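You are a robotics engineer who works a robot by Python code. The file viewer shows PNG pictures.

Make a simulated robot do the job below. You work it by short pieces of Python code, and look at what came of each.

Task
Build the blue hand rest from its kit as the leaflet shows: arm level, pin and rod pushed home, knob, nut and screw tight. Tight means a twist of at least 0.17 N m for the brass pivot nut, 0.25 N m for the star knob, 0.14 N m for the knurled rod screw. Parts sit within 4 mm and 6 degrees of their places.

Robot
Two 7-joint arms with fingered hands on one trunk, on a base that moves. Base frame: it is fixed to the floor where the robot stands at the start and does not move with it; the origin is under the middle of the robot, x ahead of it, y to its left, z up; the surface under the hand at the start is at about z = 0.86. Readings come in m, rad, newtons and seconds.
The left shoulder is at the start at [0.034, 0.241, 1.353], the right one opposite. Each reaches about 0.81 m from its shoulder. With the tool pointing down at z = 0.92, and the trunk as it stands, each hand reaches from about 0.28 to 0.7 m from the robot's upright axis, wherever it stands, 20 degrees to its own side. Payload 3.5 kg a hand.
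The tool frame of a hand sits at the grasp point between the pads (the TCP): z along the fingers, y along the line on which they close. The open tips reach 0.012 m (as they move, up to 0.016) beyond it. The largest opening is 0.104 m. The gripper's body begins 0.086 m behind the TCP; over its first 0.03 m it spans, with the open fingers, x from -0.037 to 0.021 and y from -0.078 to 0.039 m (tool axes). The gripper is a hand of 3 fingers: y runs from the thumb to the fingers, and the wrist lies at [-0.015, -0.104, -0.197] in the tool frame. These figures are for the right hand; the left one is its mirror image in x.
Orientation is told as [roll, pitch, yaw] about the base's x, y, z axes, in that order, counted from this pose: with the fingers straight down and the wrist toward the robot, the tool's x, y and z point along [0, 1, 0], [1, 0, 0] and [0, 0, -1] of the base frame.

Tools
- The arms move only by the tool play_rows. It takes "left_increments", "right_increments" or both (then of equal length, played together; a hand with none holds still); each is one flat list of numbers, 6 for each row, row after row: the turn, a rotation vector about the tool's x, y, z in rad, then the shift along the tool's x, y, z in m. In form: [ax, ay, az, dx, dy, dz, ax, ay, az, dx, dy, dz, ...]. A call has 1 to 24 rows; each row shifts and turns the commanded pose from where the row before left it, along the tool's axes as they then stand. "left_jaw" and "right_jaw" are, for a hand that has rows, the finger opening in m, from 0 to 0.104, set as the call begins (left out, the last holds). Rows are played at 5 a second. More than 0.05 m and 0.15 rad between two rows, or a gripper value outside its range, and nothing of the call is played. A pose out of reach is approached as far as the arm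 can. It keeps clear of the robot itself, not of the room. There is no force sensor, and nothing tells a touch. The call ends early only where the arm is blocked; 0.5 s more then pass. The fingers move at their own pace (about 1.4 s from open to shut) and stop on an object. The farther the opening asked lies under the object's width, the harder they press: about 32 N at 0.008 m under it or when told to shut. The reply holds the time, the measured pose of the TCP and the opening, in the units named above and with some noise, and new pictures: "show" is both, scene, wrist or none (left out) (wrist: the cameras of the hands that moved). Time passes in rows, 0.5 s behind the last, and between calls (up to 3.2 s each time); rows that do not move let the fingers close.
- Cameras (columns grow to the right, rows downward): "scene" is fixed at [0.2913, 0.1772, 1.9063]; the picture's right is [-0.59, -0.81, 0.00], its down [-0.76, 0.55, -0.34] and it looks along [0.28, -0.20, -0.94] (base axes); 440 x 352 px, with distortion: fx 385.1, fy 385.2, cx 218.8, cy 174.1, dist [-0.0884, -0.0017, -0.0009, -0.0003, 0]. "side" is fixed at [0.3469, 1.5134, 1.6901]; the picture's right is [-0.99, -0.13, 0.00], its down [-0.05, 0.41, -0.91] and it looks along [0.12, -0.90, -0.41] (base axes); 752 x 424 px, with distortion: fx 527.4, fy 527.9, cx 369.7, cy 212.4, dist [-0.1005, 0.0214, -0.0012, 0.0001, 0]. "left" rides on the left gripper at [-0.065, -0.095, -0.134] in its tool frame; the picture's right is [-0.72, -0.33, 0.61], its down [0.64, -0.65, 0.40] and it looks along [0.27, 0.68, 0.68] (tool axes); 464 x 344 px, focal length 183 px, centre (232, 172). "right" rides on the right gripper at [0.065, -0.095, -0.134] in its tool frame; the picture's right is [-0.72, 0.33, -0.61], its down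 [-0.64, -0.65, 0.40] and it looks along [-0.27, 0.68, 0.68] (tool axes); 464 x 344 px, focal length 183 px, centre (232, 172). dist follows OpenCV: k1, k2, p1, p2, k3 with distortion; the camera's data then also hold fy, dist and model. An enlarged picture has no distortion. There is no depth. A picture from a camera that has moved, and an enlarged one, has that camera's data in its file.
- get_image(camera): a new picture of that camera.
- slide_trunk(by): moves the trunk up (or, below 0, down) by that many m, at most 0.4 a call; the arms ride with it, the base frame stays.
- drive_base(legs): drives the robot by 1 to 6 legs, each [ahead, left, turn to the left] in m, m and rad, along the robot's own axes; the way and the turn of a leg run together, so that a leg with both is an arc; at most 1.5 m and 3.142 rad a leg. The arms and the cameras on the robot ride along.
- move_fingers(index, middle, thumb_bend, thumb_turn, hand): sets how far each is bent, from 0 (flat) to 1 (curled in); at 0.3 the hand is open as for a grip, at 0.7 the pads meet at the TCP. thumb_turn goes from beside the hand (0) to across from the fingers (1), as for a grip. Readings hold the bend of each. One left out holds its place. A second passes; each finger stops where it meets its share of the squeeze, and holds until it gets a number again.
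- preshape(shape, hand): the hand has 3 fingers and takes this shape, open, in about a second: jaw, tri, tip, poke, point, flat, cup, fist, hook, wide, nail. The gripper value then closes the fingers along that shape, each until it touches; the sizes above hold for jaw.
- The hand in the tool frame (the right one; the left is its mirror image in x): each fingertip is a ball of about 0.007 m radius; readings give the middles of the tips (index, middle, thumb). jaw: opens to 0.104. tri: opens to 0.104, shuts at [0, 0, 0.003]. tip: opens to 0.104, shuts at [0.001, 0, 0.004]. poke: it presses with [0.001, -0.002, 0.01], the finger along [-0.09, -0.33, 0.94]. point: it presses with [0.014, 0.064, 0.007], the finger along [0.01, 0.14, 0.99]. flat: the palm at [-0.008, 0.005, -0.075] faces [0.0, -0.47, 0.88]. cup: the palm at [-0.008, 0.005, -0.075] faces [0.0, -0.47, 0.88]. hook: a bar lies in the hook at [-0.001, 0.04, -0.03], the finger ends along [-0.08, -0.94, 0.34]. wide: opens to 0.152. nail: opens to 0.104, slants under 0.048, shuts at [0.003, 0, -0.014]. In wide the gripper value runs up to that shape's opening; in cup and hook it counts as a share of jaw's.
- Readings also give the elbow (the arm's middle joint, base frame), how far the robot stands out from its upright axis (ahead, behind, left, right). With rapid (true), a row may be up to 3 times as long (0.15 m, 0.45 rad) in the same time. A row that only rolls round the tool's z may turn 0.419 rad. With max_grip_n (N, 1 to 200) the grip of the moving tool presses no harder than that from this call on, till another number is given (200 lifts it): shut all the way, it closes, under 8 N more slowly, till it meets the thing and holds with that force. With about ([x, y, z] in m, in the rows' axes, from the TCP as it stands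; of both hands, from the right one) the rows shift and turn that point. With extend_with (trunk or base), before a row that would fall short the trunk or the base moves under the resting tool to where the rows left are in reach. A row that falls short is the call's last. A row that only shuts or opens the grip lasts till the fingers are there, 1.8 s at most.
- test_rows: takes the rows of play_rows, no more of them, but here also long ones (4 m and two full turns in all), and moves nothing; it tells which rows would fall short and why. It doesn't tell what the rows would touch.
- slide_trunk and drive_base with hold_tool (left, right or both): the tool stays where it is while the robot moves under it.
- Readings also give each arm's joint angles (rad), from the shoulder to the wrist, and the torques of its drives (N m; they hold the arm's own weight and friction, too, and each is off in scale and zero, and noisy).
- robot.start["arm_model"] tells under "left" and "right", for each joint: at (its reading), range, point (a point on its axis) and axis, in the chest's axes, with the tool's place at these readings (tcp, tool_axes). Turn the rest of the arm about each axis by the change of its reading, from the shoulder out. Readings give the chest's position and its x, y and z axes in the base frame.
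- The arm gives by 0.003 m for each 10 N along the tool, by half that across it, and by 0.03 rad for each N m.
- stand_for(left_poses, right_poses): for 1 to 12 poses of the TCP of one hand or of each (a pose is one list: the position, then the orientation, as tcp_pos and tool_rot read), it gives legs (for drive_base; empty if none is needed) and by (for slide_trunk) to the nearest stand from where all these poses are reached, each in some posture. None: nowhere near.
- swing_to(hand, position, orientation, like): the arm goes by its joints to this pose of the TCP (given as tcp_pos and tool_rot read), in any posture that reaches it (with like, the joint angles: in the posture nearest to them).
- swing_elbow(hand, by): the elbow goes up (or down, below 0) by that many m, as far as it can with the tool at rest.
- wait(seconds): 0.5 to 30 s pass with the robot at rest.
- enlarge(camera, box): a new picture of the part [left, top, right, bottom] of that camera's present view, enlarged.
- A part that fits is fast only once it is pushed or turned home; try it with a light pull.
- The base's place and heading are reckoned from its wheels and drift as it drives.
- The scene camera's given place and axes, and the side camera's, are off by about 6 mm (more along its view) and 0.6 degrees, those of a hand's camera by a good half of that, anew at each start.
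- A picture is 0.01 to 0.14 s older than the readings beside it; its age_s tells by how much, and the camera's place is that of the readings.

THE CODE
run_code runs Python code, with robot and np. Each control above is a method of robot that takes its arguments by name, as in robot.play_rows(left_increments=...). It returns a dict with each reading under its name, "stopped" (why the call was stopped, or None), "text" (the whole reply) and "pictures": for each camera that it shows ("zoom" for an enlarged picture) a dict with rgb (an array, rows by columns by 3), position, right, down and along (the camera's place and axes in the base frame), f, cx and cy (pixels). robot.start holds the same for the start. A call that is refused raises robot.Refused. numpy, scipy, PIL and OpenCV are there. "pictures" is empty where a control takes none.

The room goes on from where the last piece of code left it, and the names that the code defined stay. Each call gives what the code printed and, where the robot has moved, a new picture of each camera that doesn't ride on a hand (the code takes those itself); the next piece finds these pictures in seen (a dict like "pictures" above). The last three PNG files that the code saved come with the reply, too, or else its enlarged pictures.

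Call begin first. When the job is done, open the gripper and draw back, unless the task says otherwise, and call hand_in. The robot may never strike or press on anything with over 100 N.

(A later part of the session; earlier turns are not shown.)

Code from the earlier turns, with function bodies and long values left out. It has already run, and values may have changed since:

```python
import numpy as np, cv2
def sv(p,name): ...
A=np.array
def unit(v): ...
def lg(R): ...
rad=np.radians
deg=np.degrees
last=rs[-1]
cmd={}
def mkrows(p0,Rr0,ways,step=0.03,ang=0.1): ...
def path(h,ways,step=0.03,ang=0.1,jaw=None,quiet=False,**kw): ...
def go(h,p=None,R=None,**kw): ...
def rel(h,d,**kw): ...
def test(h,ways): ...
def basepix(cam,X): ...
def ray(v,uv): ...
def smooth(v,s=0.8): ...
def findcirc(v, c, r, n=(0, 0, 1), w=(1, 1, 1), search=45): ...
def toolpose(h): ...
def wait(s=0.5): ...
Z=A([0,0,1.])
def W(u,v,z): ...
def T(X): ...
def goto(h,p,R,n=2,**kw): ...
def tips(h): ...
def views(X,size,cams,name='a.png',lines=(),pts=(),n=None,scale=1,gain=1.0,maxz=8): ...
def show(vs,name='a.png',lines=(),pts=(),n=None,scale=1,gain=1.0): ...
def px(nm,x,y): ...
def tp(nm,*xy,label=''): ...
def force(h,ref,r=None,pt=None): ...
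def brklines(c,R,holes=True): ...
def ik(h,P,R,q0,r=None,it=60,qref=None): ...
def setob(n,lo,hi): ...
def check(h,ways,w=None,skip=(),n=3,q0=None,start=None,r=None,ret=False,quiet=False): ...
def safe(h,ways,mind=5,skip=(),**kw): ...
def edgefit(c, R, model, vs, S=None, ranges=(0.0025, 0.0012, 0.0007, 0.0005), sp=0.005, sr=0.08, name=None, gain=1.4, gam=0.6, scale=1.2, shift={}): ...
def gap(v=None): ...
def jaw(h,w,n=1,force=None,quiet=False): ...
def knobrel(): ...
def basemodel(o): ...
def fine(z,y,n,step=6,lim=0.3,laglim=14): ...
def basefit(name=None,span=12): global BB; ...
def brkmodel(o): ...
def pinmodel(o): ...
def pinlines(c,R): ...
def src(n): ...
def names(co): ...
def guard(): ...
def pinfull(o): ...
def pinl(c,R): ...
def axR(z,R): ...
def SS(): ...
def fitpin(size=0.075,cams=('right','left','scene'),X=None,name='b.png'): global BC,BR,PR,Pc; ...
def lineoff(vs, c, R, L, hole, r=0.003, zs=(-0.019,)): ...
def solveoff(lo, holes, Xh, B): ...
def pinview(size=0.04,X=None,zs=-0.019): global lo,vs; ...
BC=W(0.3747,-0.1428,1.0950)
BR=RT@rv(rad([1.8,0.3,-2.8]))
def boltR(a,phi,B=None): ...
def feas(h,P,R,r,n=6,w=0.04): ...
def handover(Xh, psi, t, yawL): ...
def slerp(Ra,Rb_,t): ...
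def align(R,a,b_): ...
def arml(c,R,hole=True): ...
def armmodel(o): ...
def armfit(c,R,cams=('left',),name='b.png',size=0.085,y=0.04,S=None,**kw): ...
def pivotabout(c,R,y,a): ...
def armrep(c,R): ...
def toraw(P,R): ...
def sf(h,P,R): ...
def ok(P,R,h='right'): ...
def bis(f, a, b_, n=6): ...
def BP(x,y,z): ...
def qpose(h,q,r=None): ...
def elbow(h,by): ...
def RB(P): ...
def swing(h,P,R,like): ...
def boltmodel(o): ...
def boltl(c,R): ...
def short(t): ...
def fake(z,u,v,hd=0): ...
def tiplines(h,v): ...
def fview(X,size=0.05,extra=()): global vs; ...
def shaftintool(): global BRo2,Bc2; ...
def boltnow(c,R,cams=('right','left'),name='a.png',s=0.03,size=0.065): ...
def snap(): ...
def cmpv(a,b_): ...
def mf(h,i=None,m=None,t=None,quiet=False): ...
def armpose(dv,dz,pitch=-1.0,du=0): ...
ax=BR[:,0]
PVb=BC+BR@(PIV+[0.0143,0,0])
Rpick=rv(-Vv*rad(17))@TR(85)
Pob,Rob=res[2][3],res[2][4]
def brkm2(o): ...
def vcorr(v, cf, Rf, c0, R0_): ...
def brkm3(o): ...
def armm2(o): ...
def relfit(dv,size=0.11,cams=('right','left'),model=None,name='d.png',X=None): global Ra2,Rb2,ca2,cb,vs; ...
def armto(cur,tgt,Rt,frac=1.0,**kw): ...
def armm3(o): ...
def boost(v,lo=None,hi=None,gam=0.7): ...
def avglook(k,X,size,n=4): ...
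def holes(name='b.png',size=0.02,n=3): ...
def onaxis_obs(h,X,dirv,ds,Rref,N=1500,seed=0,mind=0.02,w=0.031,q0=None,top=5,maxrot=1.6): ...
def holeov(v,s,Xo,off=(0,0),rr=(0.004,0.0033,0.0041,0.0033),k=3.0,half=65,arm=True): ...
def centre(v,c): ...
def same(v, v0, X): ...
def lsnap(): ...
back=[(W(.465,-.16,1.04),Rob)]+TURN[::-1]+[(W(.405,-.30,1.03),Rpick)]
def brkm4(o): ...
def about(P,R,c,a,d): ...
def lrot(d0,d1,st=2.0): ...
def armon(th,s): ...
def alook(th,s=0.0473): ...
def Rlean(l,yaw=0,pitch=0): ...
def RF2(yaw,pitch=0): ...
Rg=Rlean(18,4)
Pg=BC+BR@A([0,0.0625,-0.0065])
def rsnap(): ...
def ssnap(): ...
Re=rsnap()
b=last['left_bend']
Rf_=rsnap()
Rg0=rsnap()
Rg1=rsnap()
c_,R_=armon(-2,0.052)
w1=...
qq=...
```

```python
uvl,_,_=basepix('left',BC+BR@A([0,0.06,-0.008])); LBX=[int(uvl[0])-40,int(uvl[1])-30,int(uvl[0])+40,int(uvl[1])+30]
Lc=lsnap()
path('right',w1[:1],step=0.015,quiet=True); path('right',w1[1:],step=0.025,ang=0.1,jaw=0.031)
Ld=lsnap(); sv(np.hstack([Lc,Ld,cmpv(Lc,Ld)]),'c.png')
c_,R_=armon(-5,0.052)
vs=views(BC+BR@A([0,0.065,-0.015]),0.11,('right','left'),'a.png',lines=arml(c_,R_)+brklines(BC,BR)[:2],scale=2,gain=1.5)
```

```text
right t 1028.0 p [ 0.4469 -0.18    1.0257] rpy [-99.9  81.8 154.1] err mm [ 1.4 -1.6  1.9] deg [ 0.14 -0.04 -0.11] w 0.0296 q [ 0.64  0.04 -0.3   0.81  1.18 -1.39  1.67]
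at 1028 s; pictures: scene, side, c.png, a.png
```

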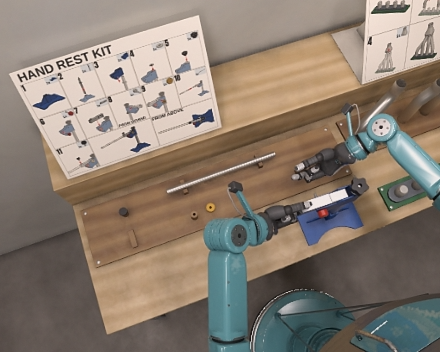

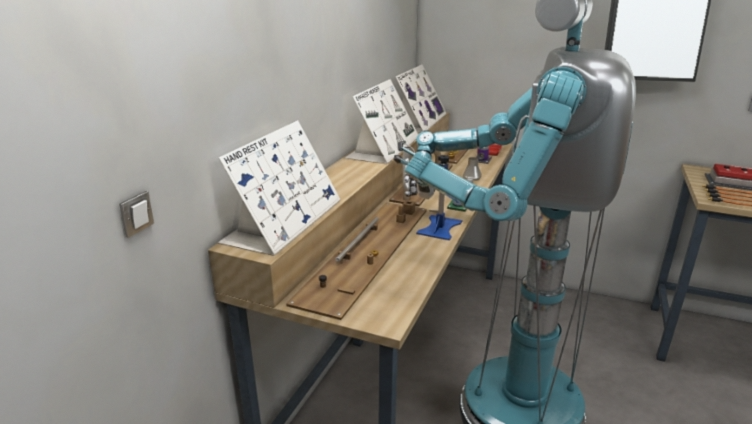

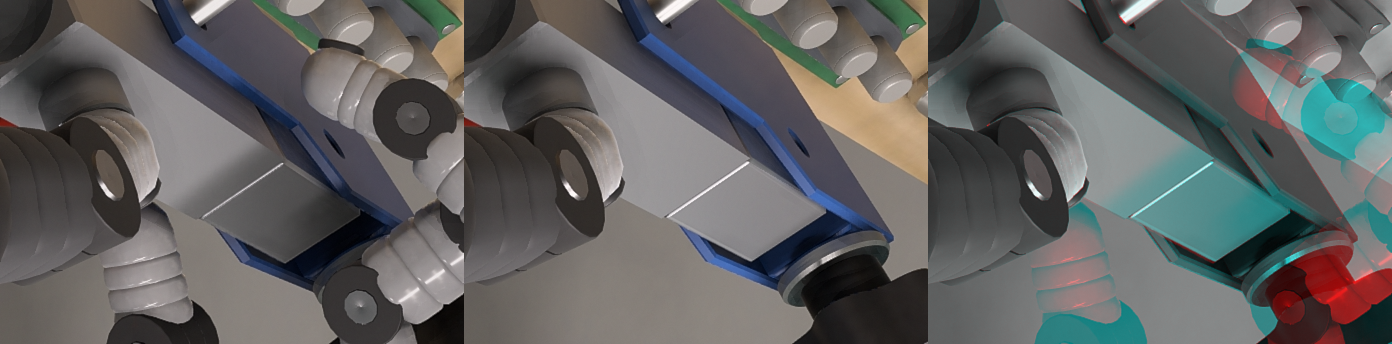

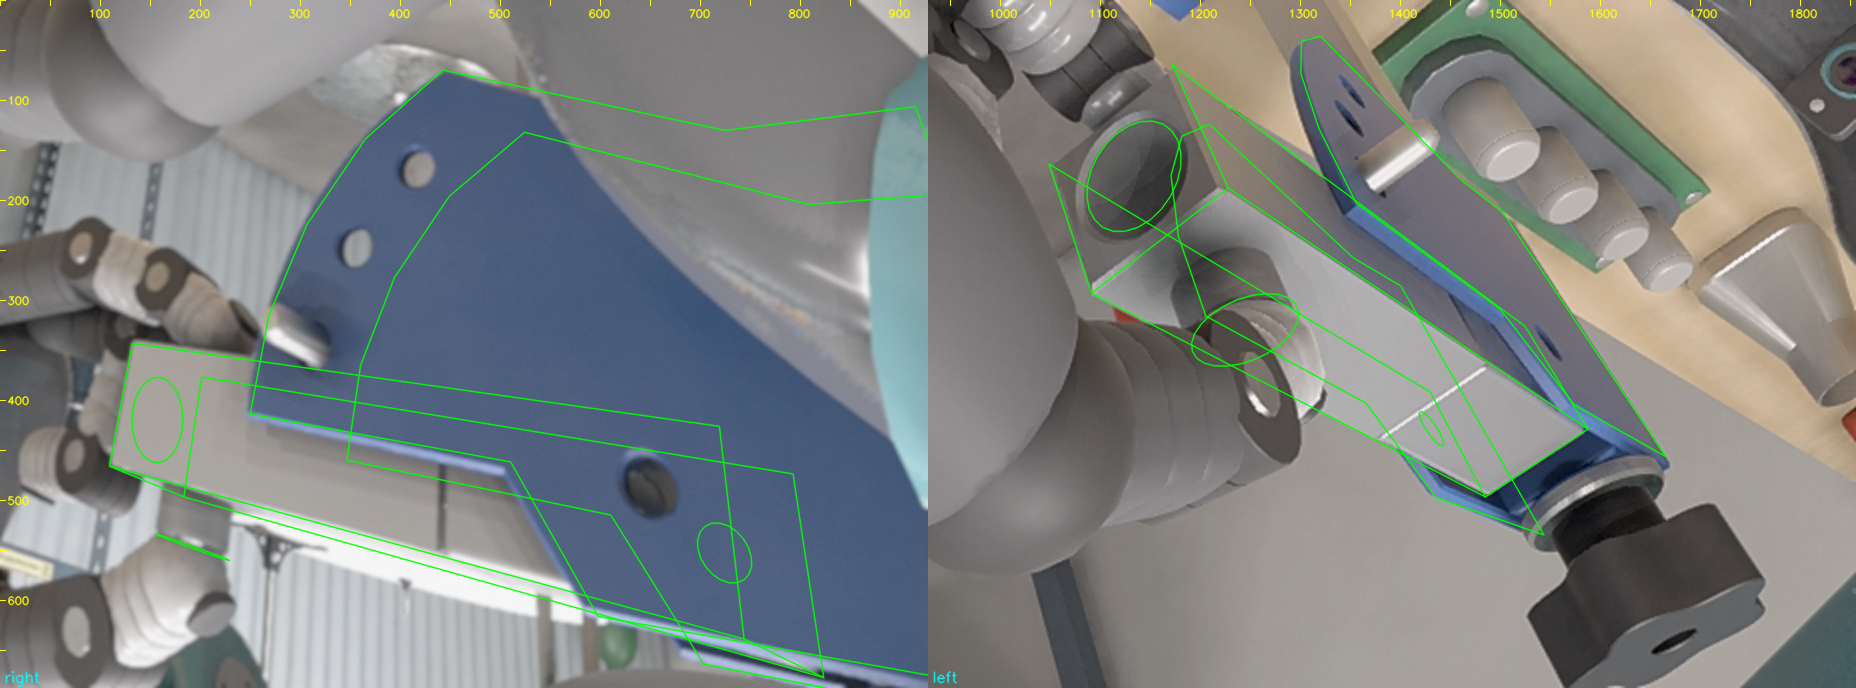

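```python
refL=wait(0.5)
rel('left',BR@A([0,-0.002,0.0015]),step=0.001,quiet=True); wait(0.5)
def holecheck(name='c.png'):
    v=avglook('right',PVb,0.02,3)
    uv,info=findcirc(v,PVb,0.004,ax,w=(1,1,1),search=40)
    g=smooth(v)
    return v,uv,info
v=avglook('right',PVb,0.02,3)
show({'right':boost(v)},'b.png',scale=2)
print(force('left',refL).round(1))
```

```text
[-0.2 -0.6  1.7]
at 1030 s; pictures: scene, side, b.png
```

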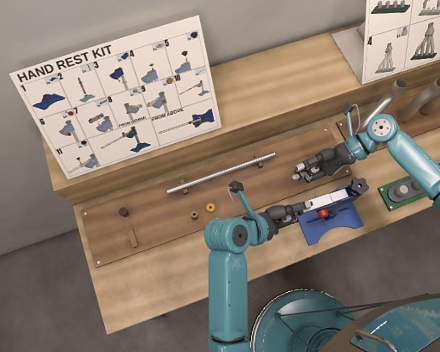

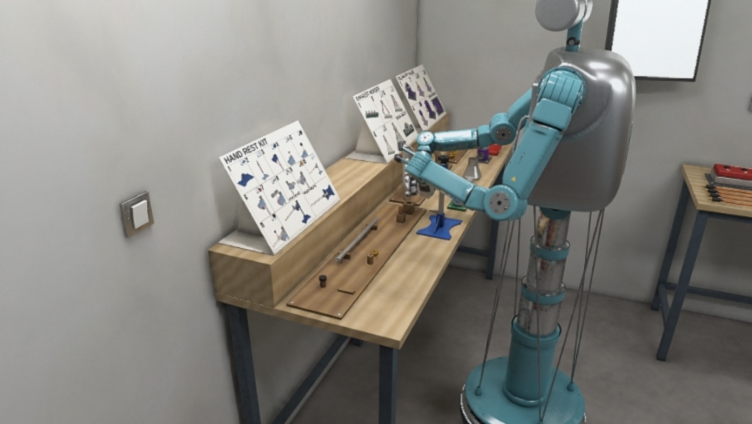

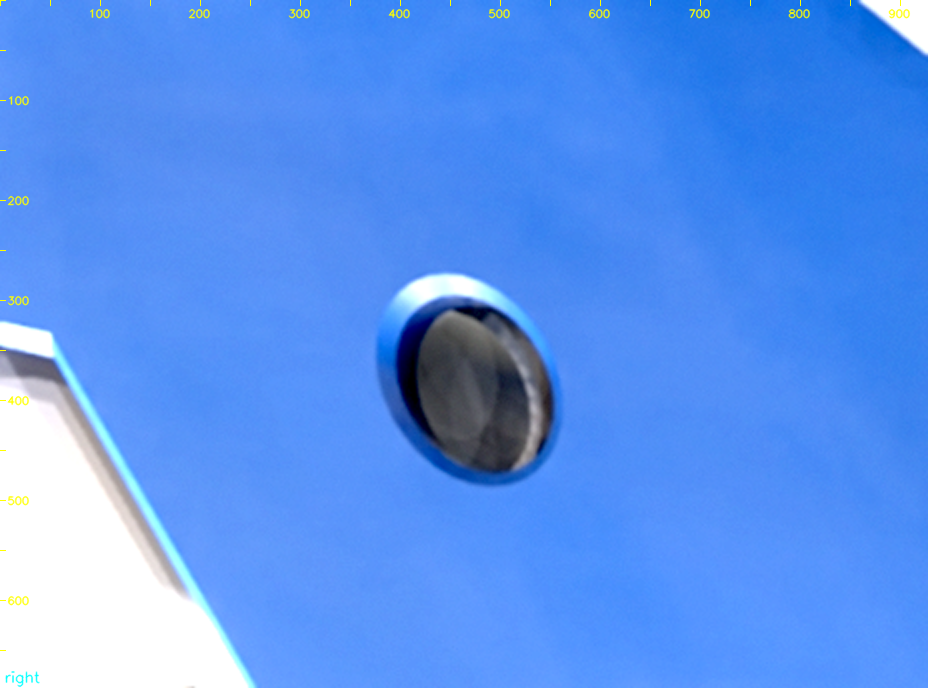

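```python
vv,uv=px('b',470,379); oo,d=ray(vv,uv); Xh=oo+d*((PVb-oo)@ax)/(d@ax); print(T(Xh).round(4)); vh0=v
def hcheck(off=(0,0)):
    v=avglook('right',PVb,0.02,3); v=dict(v,o=vh0['o'],R=vh0['R'])
    return holeov(v,1,Xh,off=off,k=3.5)
i0=holeov(vh0,1,Xh,off=(0.002,0.0),k=3.5)
rel('left',BR@A([0,-0.0015,0.0]),step=0.001,quiet=True); wait(0.5); print(force('left',refL).round(1))
i1=hcheck(); sv(np.hstack([i0,i1]),'c.png')
```

```text
[ 0.3904 -0.1135  1.0811]
[ 0.  -1.1  1. ]
at 1031 s; pictures: scene, side, c.png
```

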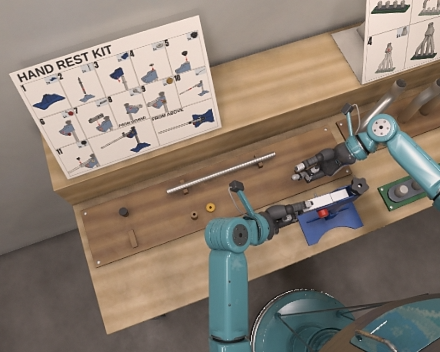

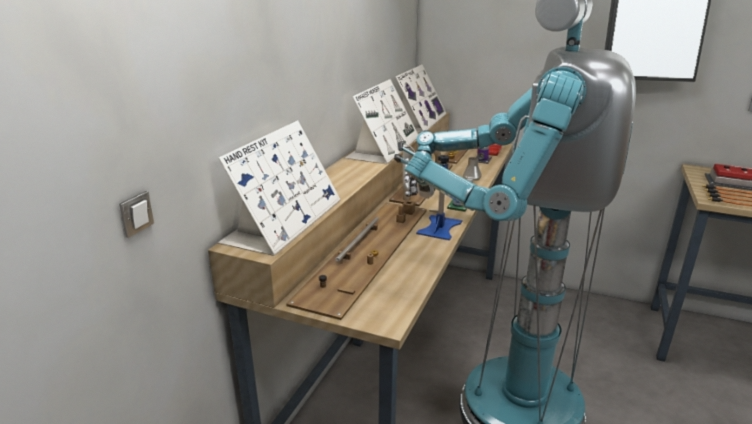

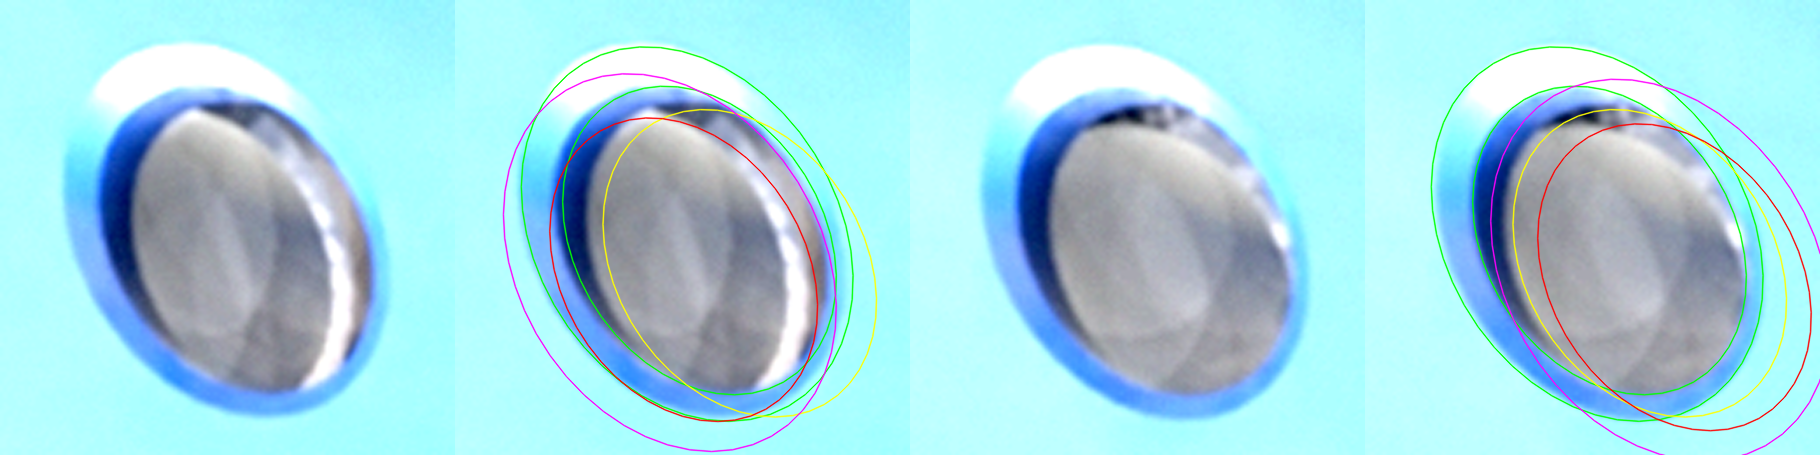

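```python
rel('left',BR@A([0,-0.0014,0.0]),step=0.001,quiet=True); wait(0.5); print(force('left',refL).round(1))
i2=hcheck(); wait(2); i3=hcheck(); sv(np.hstack([i2,i3]),'c.png')
```

```text
[ 0.  -1.4  0.5]
at 1034 s; pictures: scene, side, c.png
```

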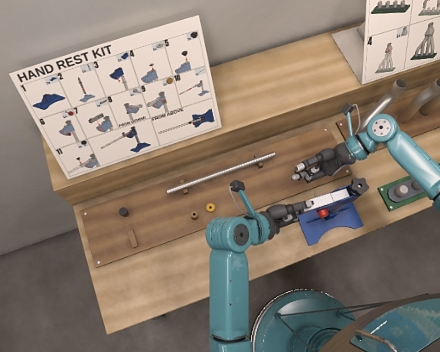

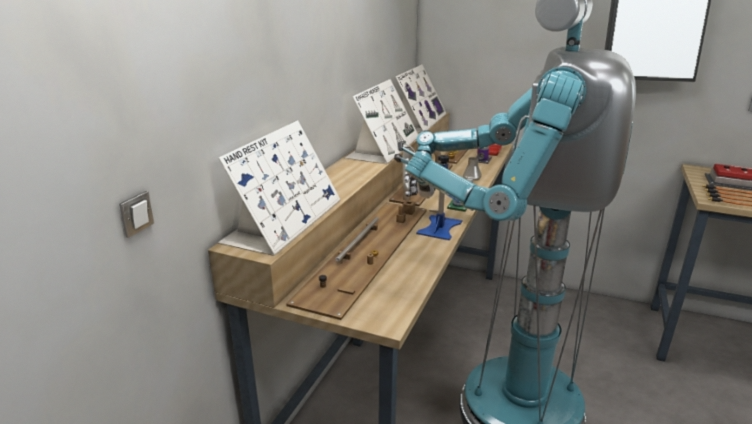

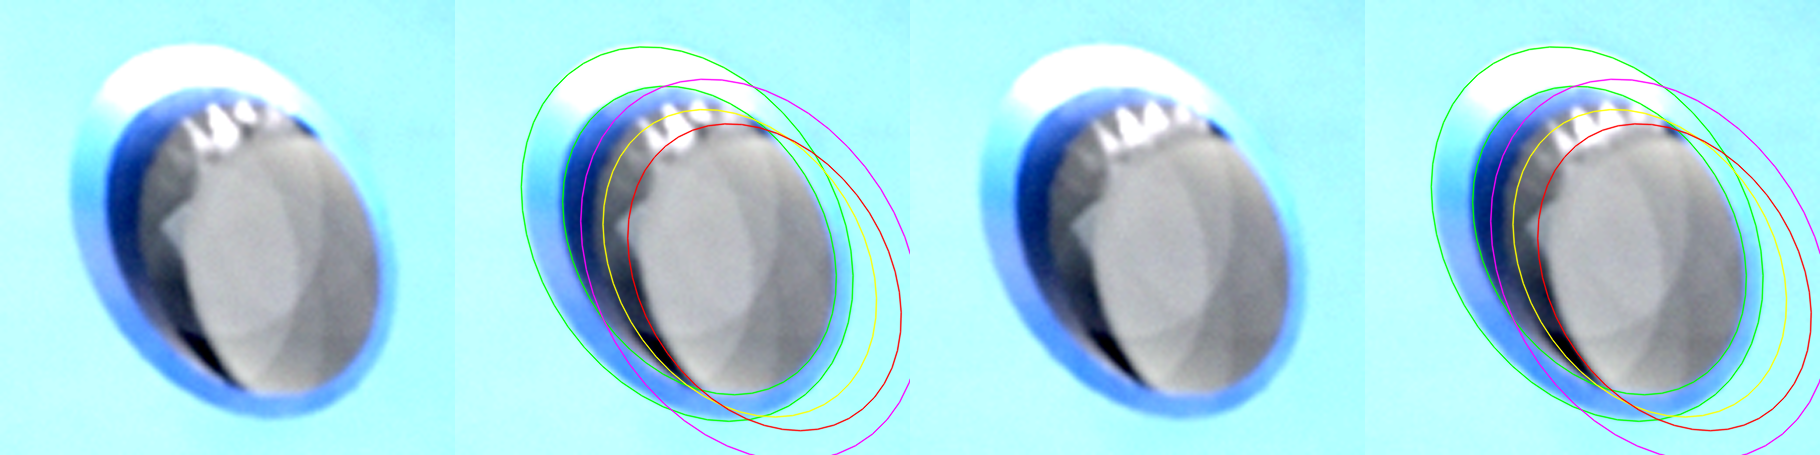

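```python
LA=lsnap(); cmdLA=cmd['left']; XhR=Xh.copy()
safe('right',back+[(W(.405,-.29,0.95),Rpick)],step=0.025,ang=0.1,skip=('armtop',))
LB=lsnap(); sv(np.hstack([LA,LB,cmpv(LA,LB)]),'c.png')
vs=views(W(.43,-.275,.857),0.08,('right','left'),'a.png',scale=2,gain=1.2)
```

```text
clear [(37, ('fingers', 'green'), '42/42'), (49, ('flange', 'knobtop'), '1/42'), (50, ('palm', 'brk'), '1/42')] ik err 0.0 q [ 0.23  0.64 -0.45  1.53  1.26 -1.   -1.45]
right t 1044.0 p [ 0.316  -0.3857  0.9515] rpy [-17.1  -1.4  70.3] err mm [ 0.3 -0.3  1.5] deg [-0.13 -0.1   0.19] w 0.0296 q [ 0.23  0.65 -0.46  1.53  1.27 -0.99 -1.45]
at 1044 s; pictures: scene, side, c.png, a.png
```

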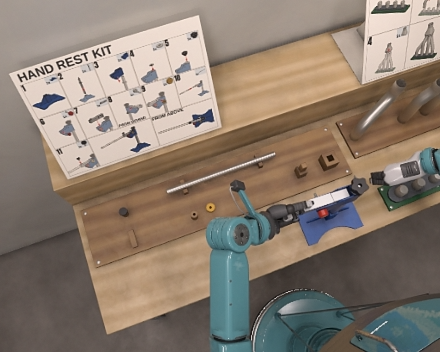

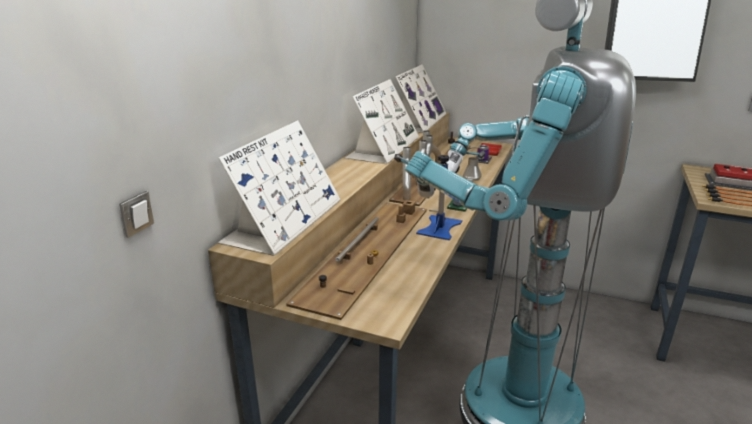

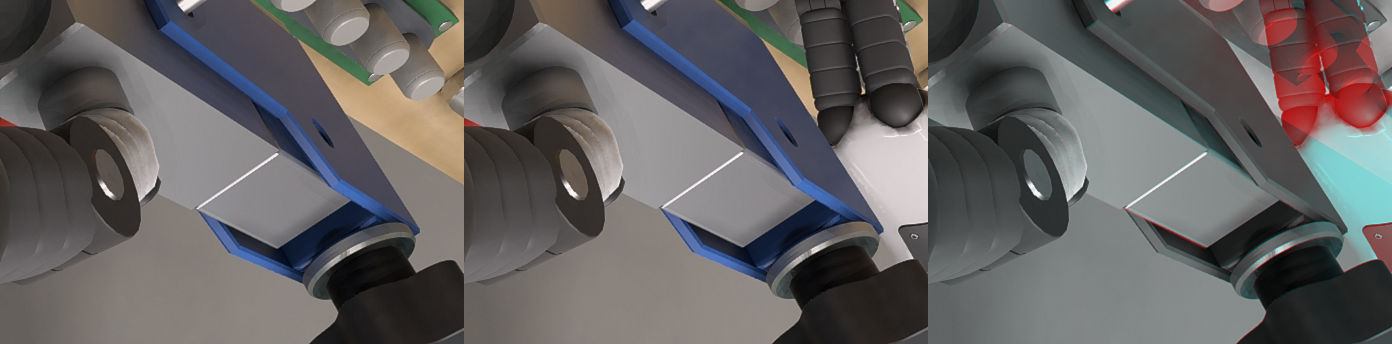

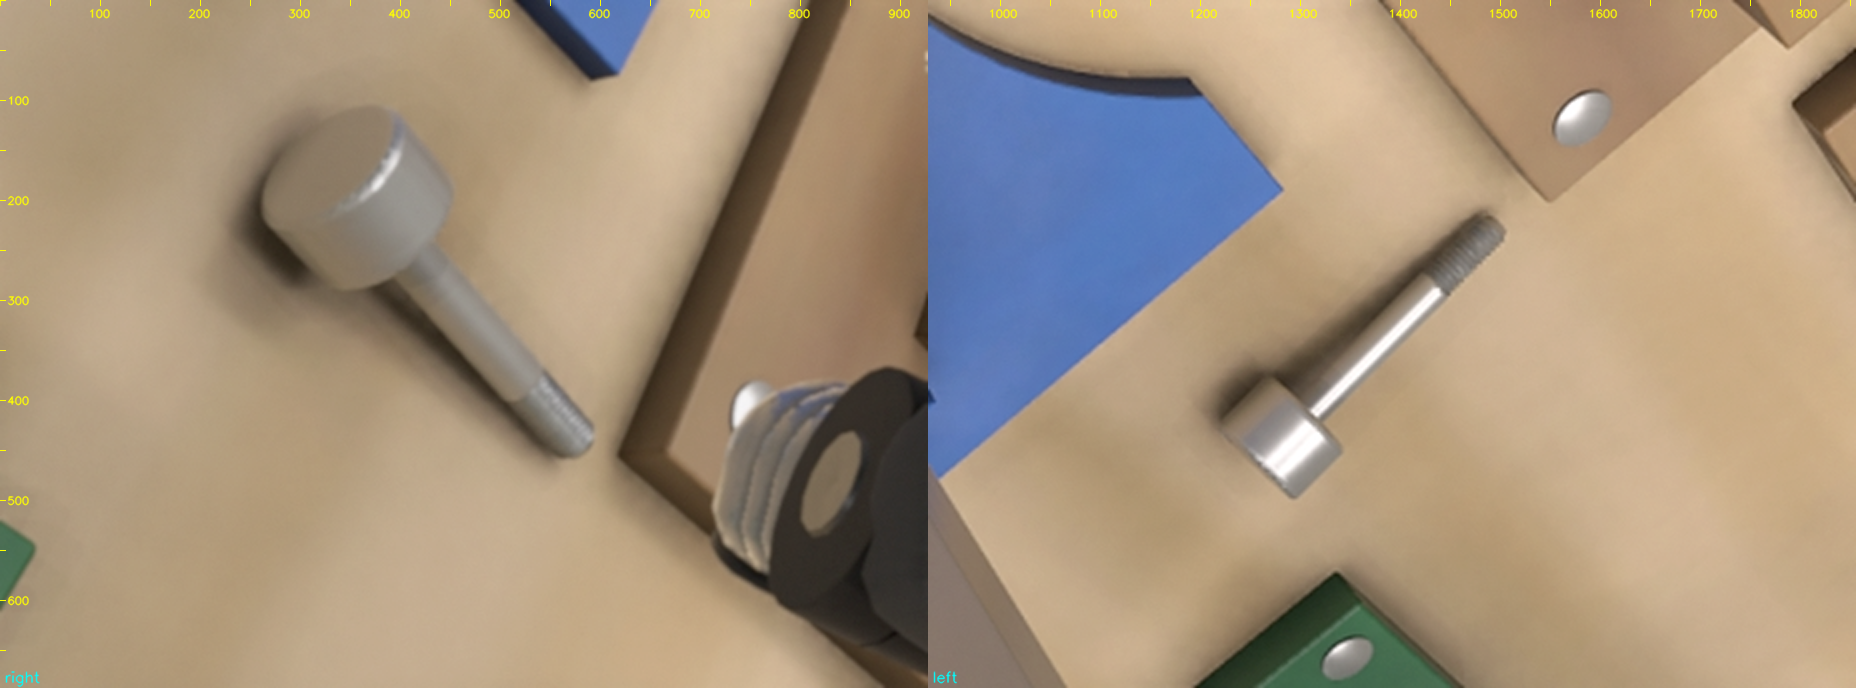

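```python
tip_=tp('a',(578,443),(1495,226),label='tip'); hd_=tp('a',(331,158),(1256,461),label='head end'); print(np.linalg.norm(tip_-hd_))
Rbo=axR(unit(tip_-hd_),np.eye(3))
cbo,Rbo=edgefit(hd_,Rbo,boltmodel,vs,None,ranges=(0.002,0.001,0.0006),name='b.png',scale=2)
print(T(cbo).round(4),T(Rbo[:,2]).round(3),'in Rpick',(Rpick.T@Rbo[:,2]).round(3))
for k in vs:
    c2,R2=edgefit(cbo,Rbo,boltmodel,{k:vs[k]},None,ranges=(0.001,0.0006),sp=0.002,sr=0.02); print(k,T(c2-cbo).round(4))
print(T(Rpick[:,0]).round(3),T(Rpick[:,1]).round(3),T(Rpick[:,2]).round(3))
```

```text
tip [ 0.4551 -0.2733  0.8526] [0.0, 0.0]
head end [ 0.4015 -0.2707  0.8602] [0.27, 0.27]
0.05418093560409847
[ 0.4007 -0.2711  0.8603] [ 0.989 -0.043 -0.142] in Rpick [-0.904  0.036  0.425]
right [ 0.0003  0.0002 -0.0006]
left [0.0002 0.0009 0.0008]
[-0.953  0.087 -0.291] [0.083 0.996 0.025] [ 0.292  0.    -0.956]
at 1044 s; pictures: b.png
```

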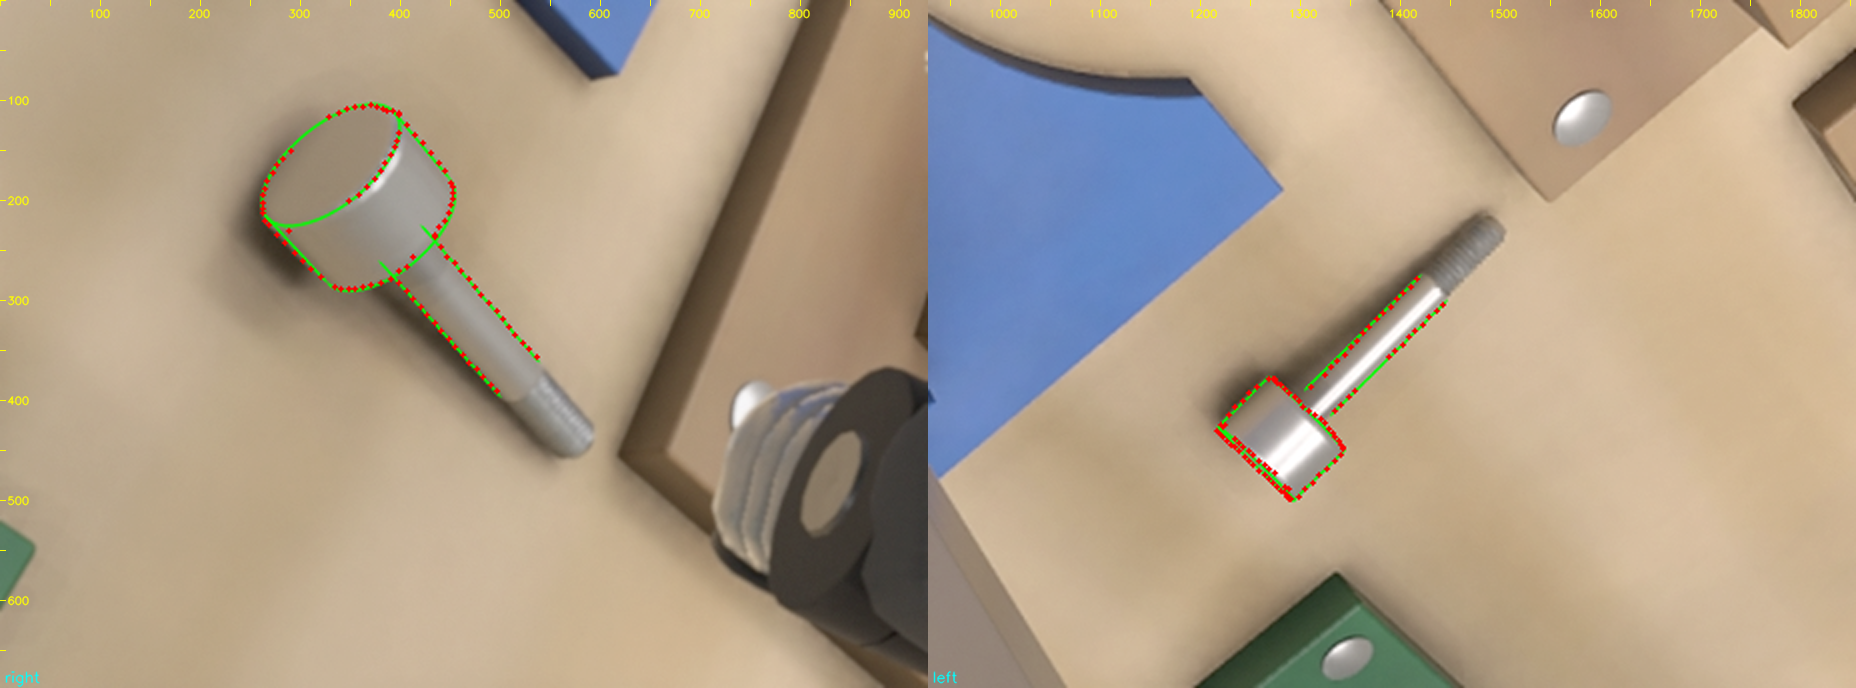

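```python
dirT=A([-np.cos(rad(25)),0,np.sin(rad(25))])
Rp=align(Rpick,Rpick@dirT,Rbo[:,2]) if False else None
yv=unit(np.cross(Z,Rbo[:,2])); zb=np.cross(Rbo[:,2],yv)   # zb up
Rp=np.stack([-np.cos(rad(25))*Rbo[:,2]-np.sin(rad(25))*zb,yv,np.sin(rad(25))*Rbo[:,2]-np.cos(rad(25))*zb],1); print(np.linalg.det(Rp),Rp.T@Rbo[:,2],deg(lg(Rp@Rpick.T)).round(1))
Xp=cbo+Rbo[:,2]*0.0058; Pp=Xp-Rp@A([0,-0.0005,0.003])
check('right',[(Pp+Z*0.03,Rp),(Pp,Rp)],w=0.03,n=5,skip=('boltlying',))
go('right',Pp+Z*0.03,Rp,step=0.02,quiet=True); goto('right',Pp+Z*0.008,Rp,step=0.01)
vs=views(Xp,0.06,('right','left'),'a.png',lines=boltl(cbo,Rbo),pts=[tips('right')[0],tips('right')[2]],scale=2,gain=1.2)
print((A([np.stack([Rbo[:,2],yv,zb],1).T@(t-cbo) for t in tips('right')])*1000).round(1))
```

```text
0.9999999999999999 [-0.9063  0.      0.4226] [-1.3  0.6  2.3]
clear [(-11, ('fingers', 'green'), '6/6'), (1, ('fingers', 'apron'), '6/6'), (1, ('fingers', 'table'), '6/6'), (10, ('fingers', 'base'), '6/6'), (16, ('fingers', 'rib'), '5/6')] ik err 0.0 q [ 0.29  0.47 -0.53  1.15  1.29 -0.89 -1.74]
right at [ 0.4048 -0.2703  0.8711] off mm [-0.7  0.6  0.7] deg [-0.02  0.2  -0.08] q [ 0.28  0.48 -0.54  1.2   1.27 -0.9  -1.69]
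[[  4.6  22.7   8.4]
 [ -8.9  -2.3  57.4]
 [  3.3 -22.7   7.8]]
at 1047 s; pictures: scene, side, a.png
```

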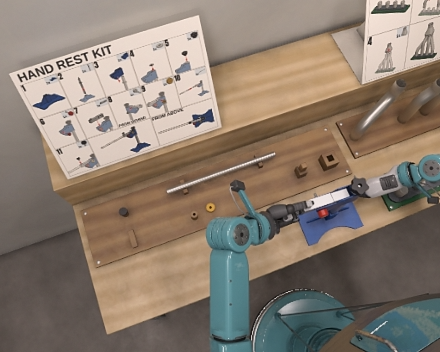

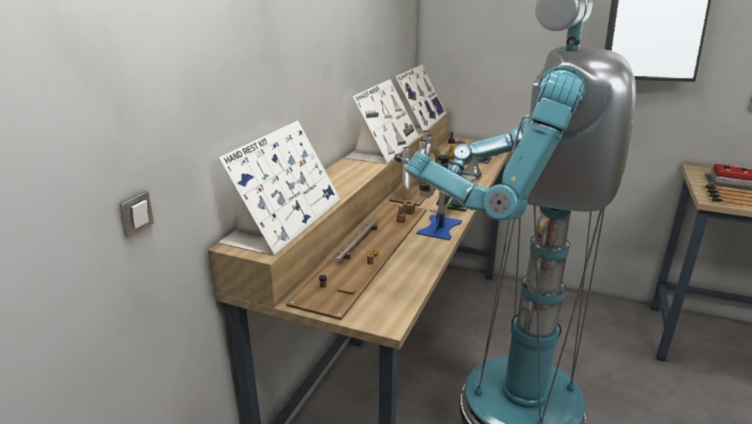

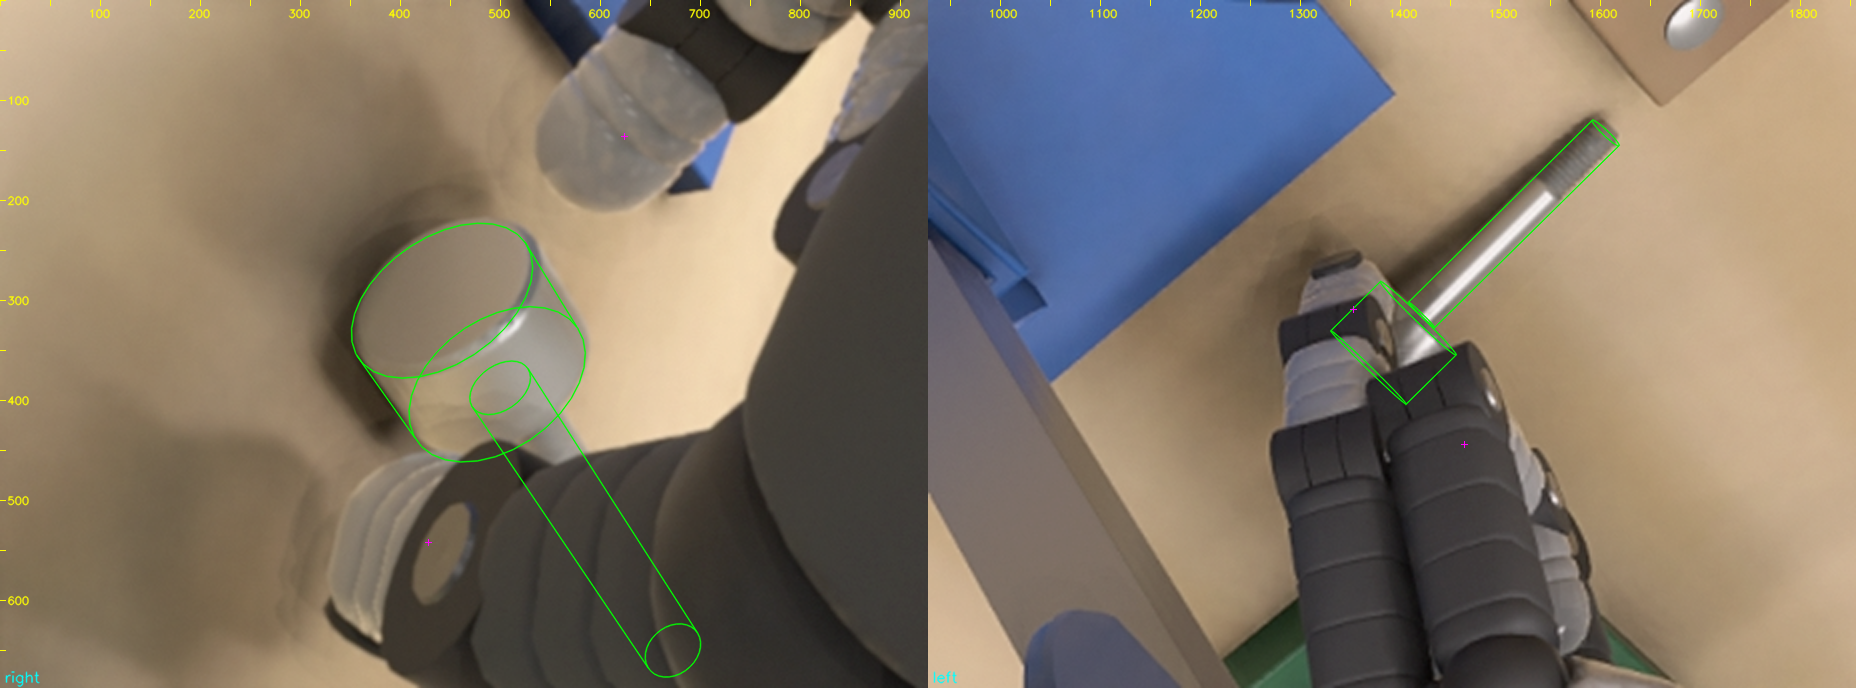

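```python
refR=wait(0.5)
goto('right',Pp+Rbo[:,2]*0.0005-Z*0.0002,Rp,step=0.004); print(force('right',refR).round(1))
Bf=np.stack([Rbo[:,2],yv,zb],1)
jaw('right',0.021,force=12)
vs=views(Xp,0.05,('right','left'),'a.png',lines=boltl(cbo,Rbo),pts=[tips('right')[0],tips('right')[2]],scale=2,gain=1.2)
print((A([Bf.T@(t-cbo) for t in tips('right')])*1000).round(1), (Bf.T@(toolpose('right')[0]+Rp@A([0,0,0.003])-cbo)*1000).round(1))
```

```text
right at [ 0.4057 -0.2711  0.863 ] off mm [-0.3 -0.2  0.9] deg [ 0.07 -0.19 -0.41] q [ 0.29  0.47 -0.53  1.16  1.28 -0.88 -1.73]
[-0.2  0.4 -3.6]
right tip w 0.0271 tips [[-0.2, 18.6, 3.4], [-9.1, -3.3, -46.8], [0.1, -18.6, 1.9]] [0.61, 0.93, 0.6, 1.0]
right cmd off record by mm [0.1 0.  1.1] deg [0.   0.01 0.03]
[[  6.4  19.   -0. ]
 [ -7.   -2.8  49.2]
 [  5.3 -18.2   1.2]] [5.9 0.4 0.2]
at 1050 s; pictures: scene, side, a.png
```

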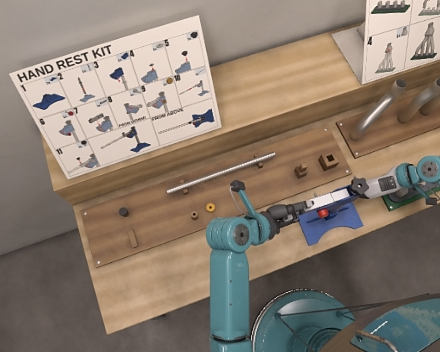

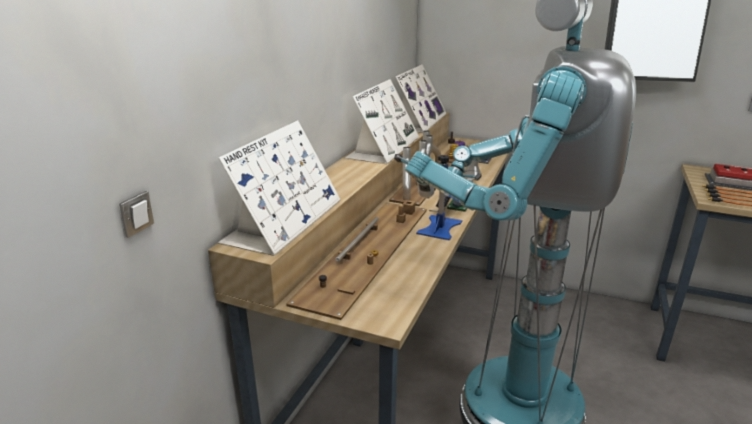

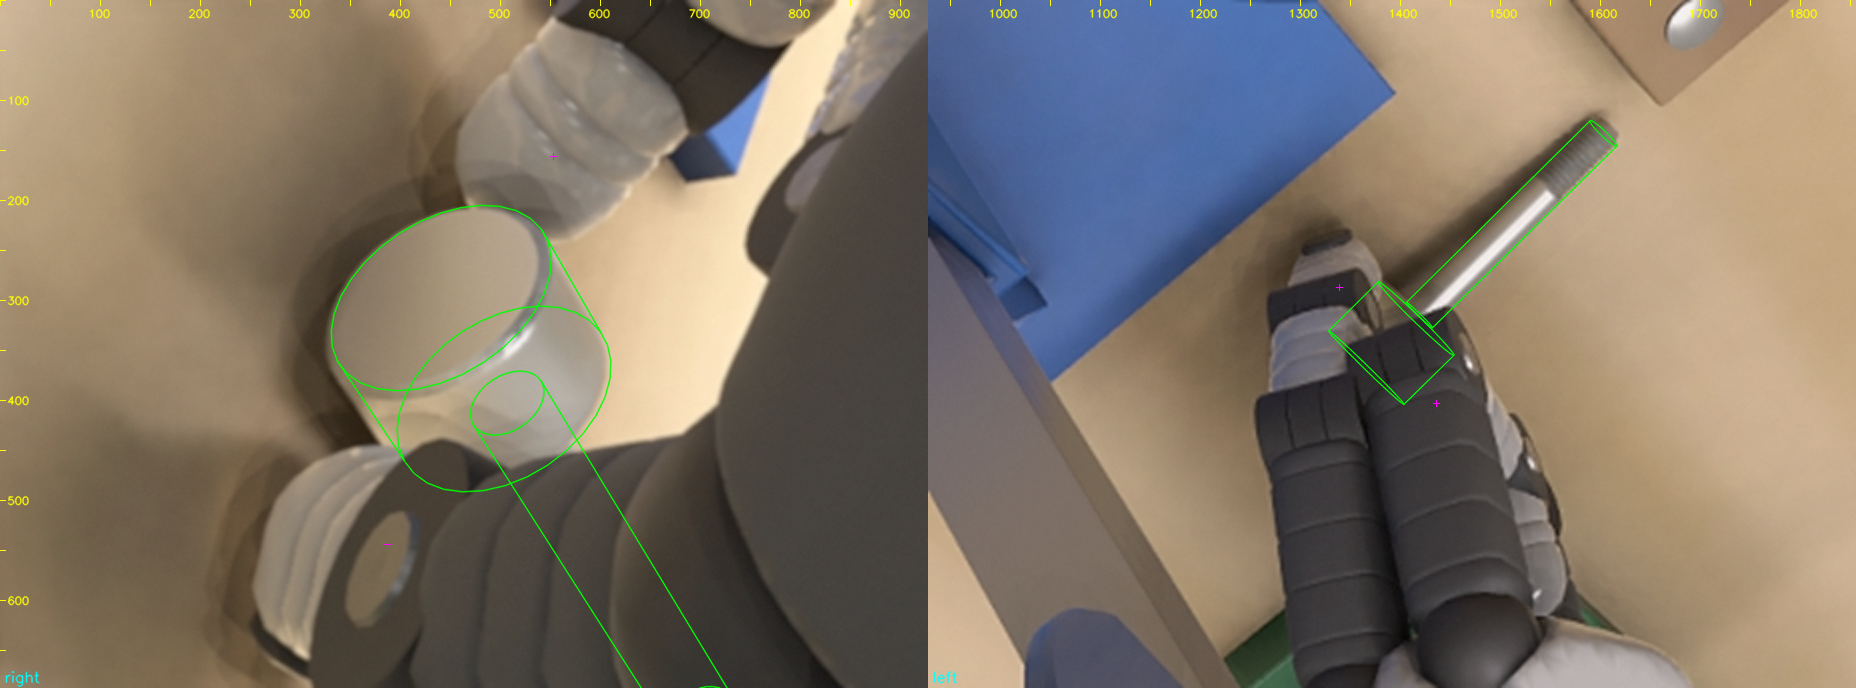

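```python
wait(0.5); print(last['right_width'],force('right',refR).round(1))
jaw('right',0.0165,n=2)
wait(0.5); print(last['right_width'],last['right_bend'],force('right',refR).round(1))
vs=views(Xp,0.05,('right','left'),'a.png',lines=boltl(cbo,Rbo),pts=[tips('right')[0],tips('right')[2]],scale=2,gain=1.2)
print((A([Bf.T@(t-cbo) for t in tips('right')])*1000).round(1), (Bf.T@(toolpose('right')[0]+Rp@A([0,0,0.003])-cbo)*1000).round(1))
```

```text
0.0214 [ 0.5  0.1 -1.7]
right tip w 0.0214 tips [[1.4, 15.4, 3.2], [-8.9, -3.0, -56.6], [0.2, -14.3, 1.6]] [0.64, 1.0, 0.63, 1.0]
right cmd off record by mm [0.6 0.6 0.2] deg [-0.02 -0.02  0.06]
0.0213 [0.65, 1.0, 0.63, 1.0] [-0.1  0.2 -2. ]
[[  5.2  15.9  -0.5]
 [-10.9  -2.6  58. ]
 [  5.5 -13.9   1.4]] [6.4 0.4 0.2]
at 1052 s; pictures: scene, side, a.png
```

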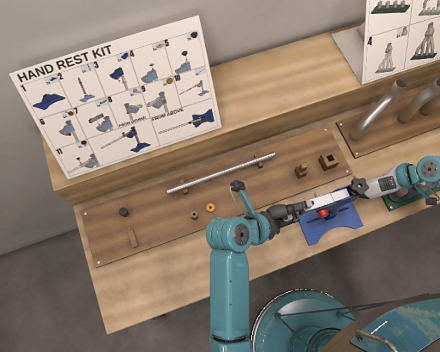

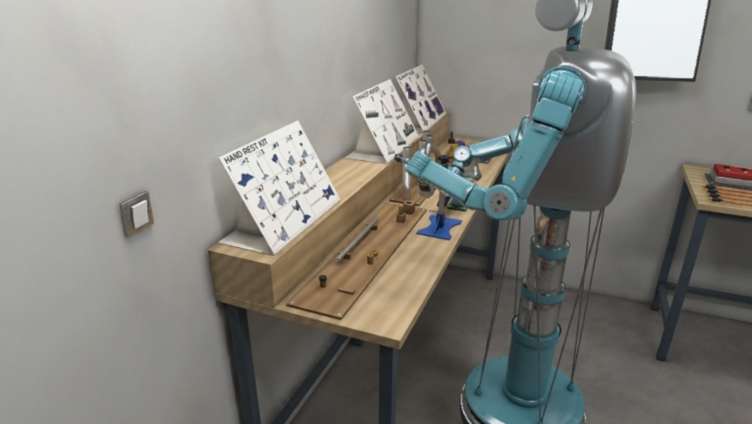

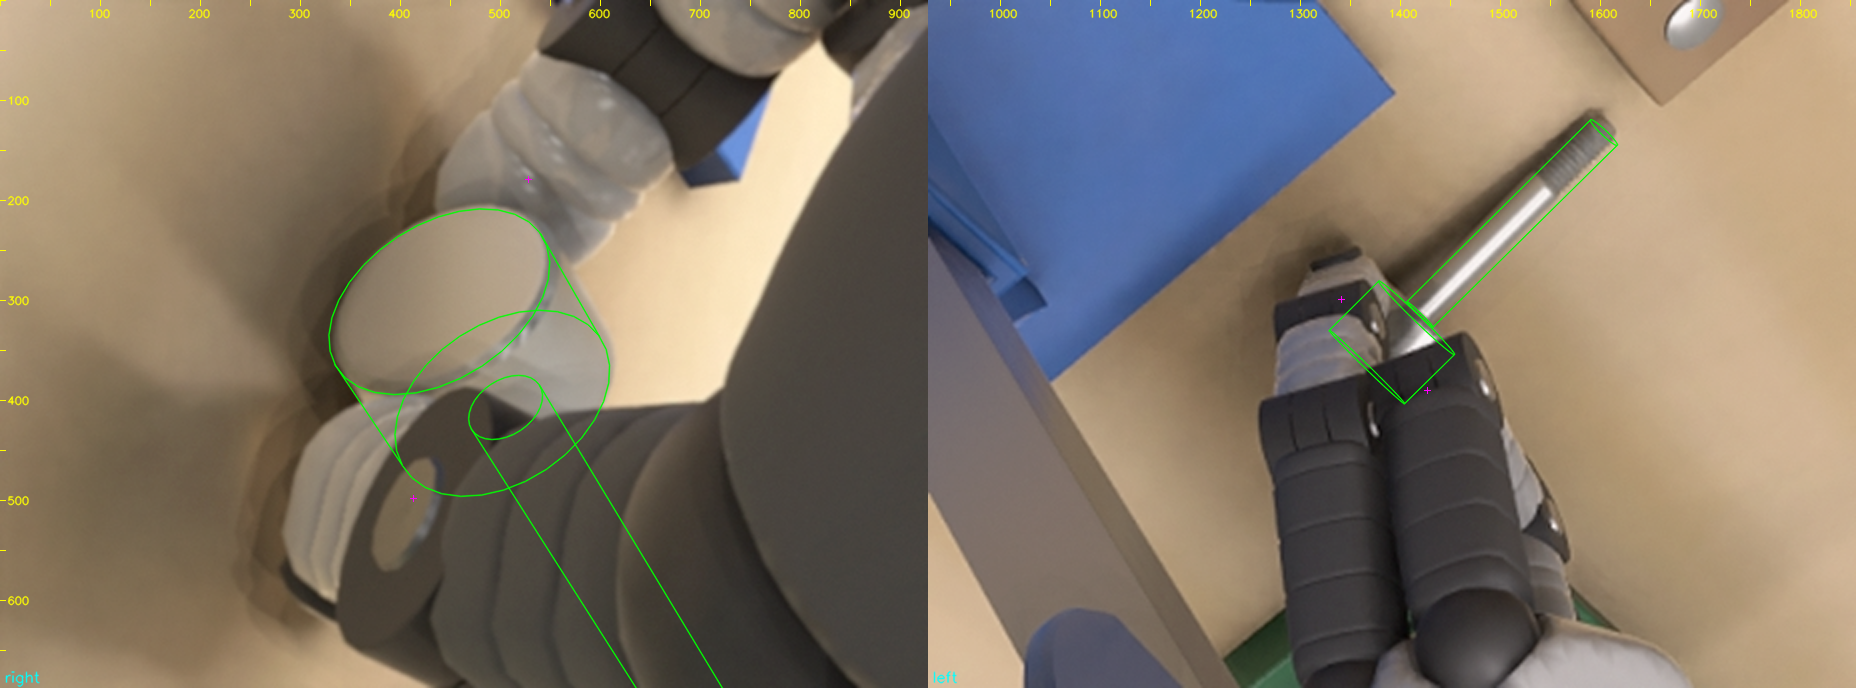

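```python
mf('right',t=0.638)
rel('right',Z*0.012,step=0.004,quiet=True)
cb1,Rb1=boltnow(cbo+Z*0.012,Rbo,size=0.06)
uvr,_,_=basepix('right',cb1+Rb1[:,2]*0.02); RBX=[int(uvr[0])-46,int(uvr[1])-34,int(uvr[0])+46,int(uvr[1])+34]
B0=rsnap(); wait(3); B1=rsnap()
cb2,Rb2_=boltnow(cb1,Rb1,size=0.06,name='b.png')
sv(np.hstack([B0,B1,cmpv(B0,B1)]),'c.png')
```

```text
right cmd off record by mm [-0.7 -0.1  0.3] deg [ 0.02 -0.02 -0.03]
right {'thumb_bend': 0.638} -> fingers 0.0154 [0.67, 1.0, 0.6, 1.0] [[1.6, 12.4, 3.4], [-9.0, -2.9, -57.8], [-0.2, -18.0, 2.5]]
1054.3 w 0.0167 s46 in tool [-36.8  -0.1  20.5] dir [-0.894  0.082  0.44 ] head z 0.8719
1057.3 w 0.014 s46 in tool [-35.6  -1.4  22.9] dir [-0.869  0.047  0.493] head z 0.8718
at 1057 s; pictures: scene, side, a.png, b.png, c.png
```

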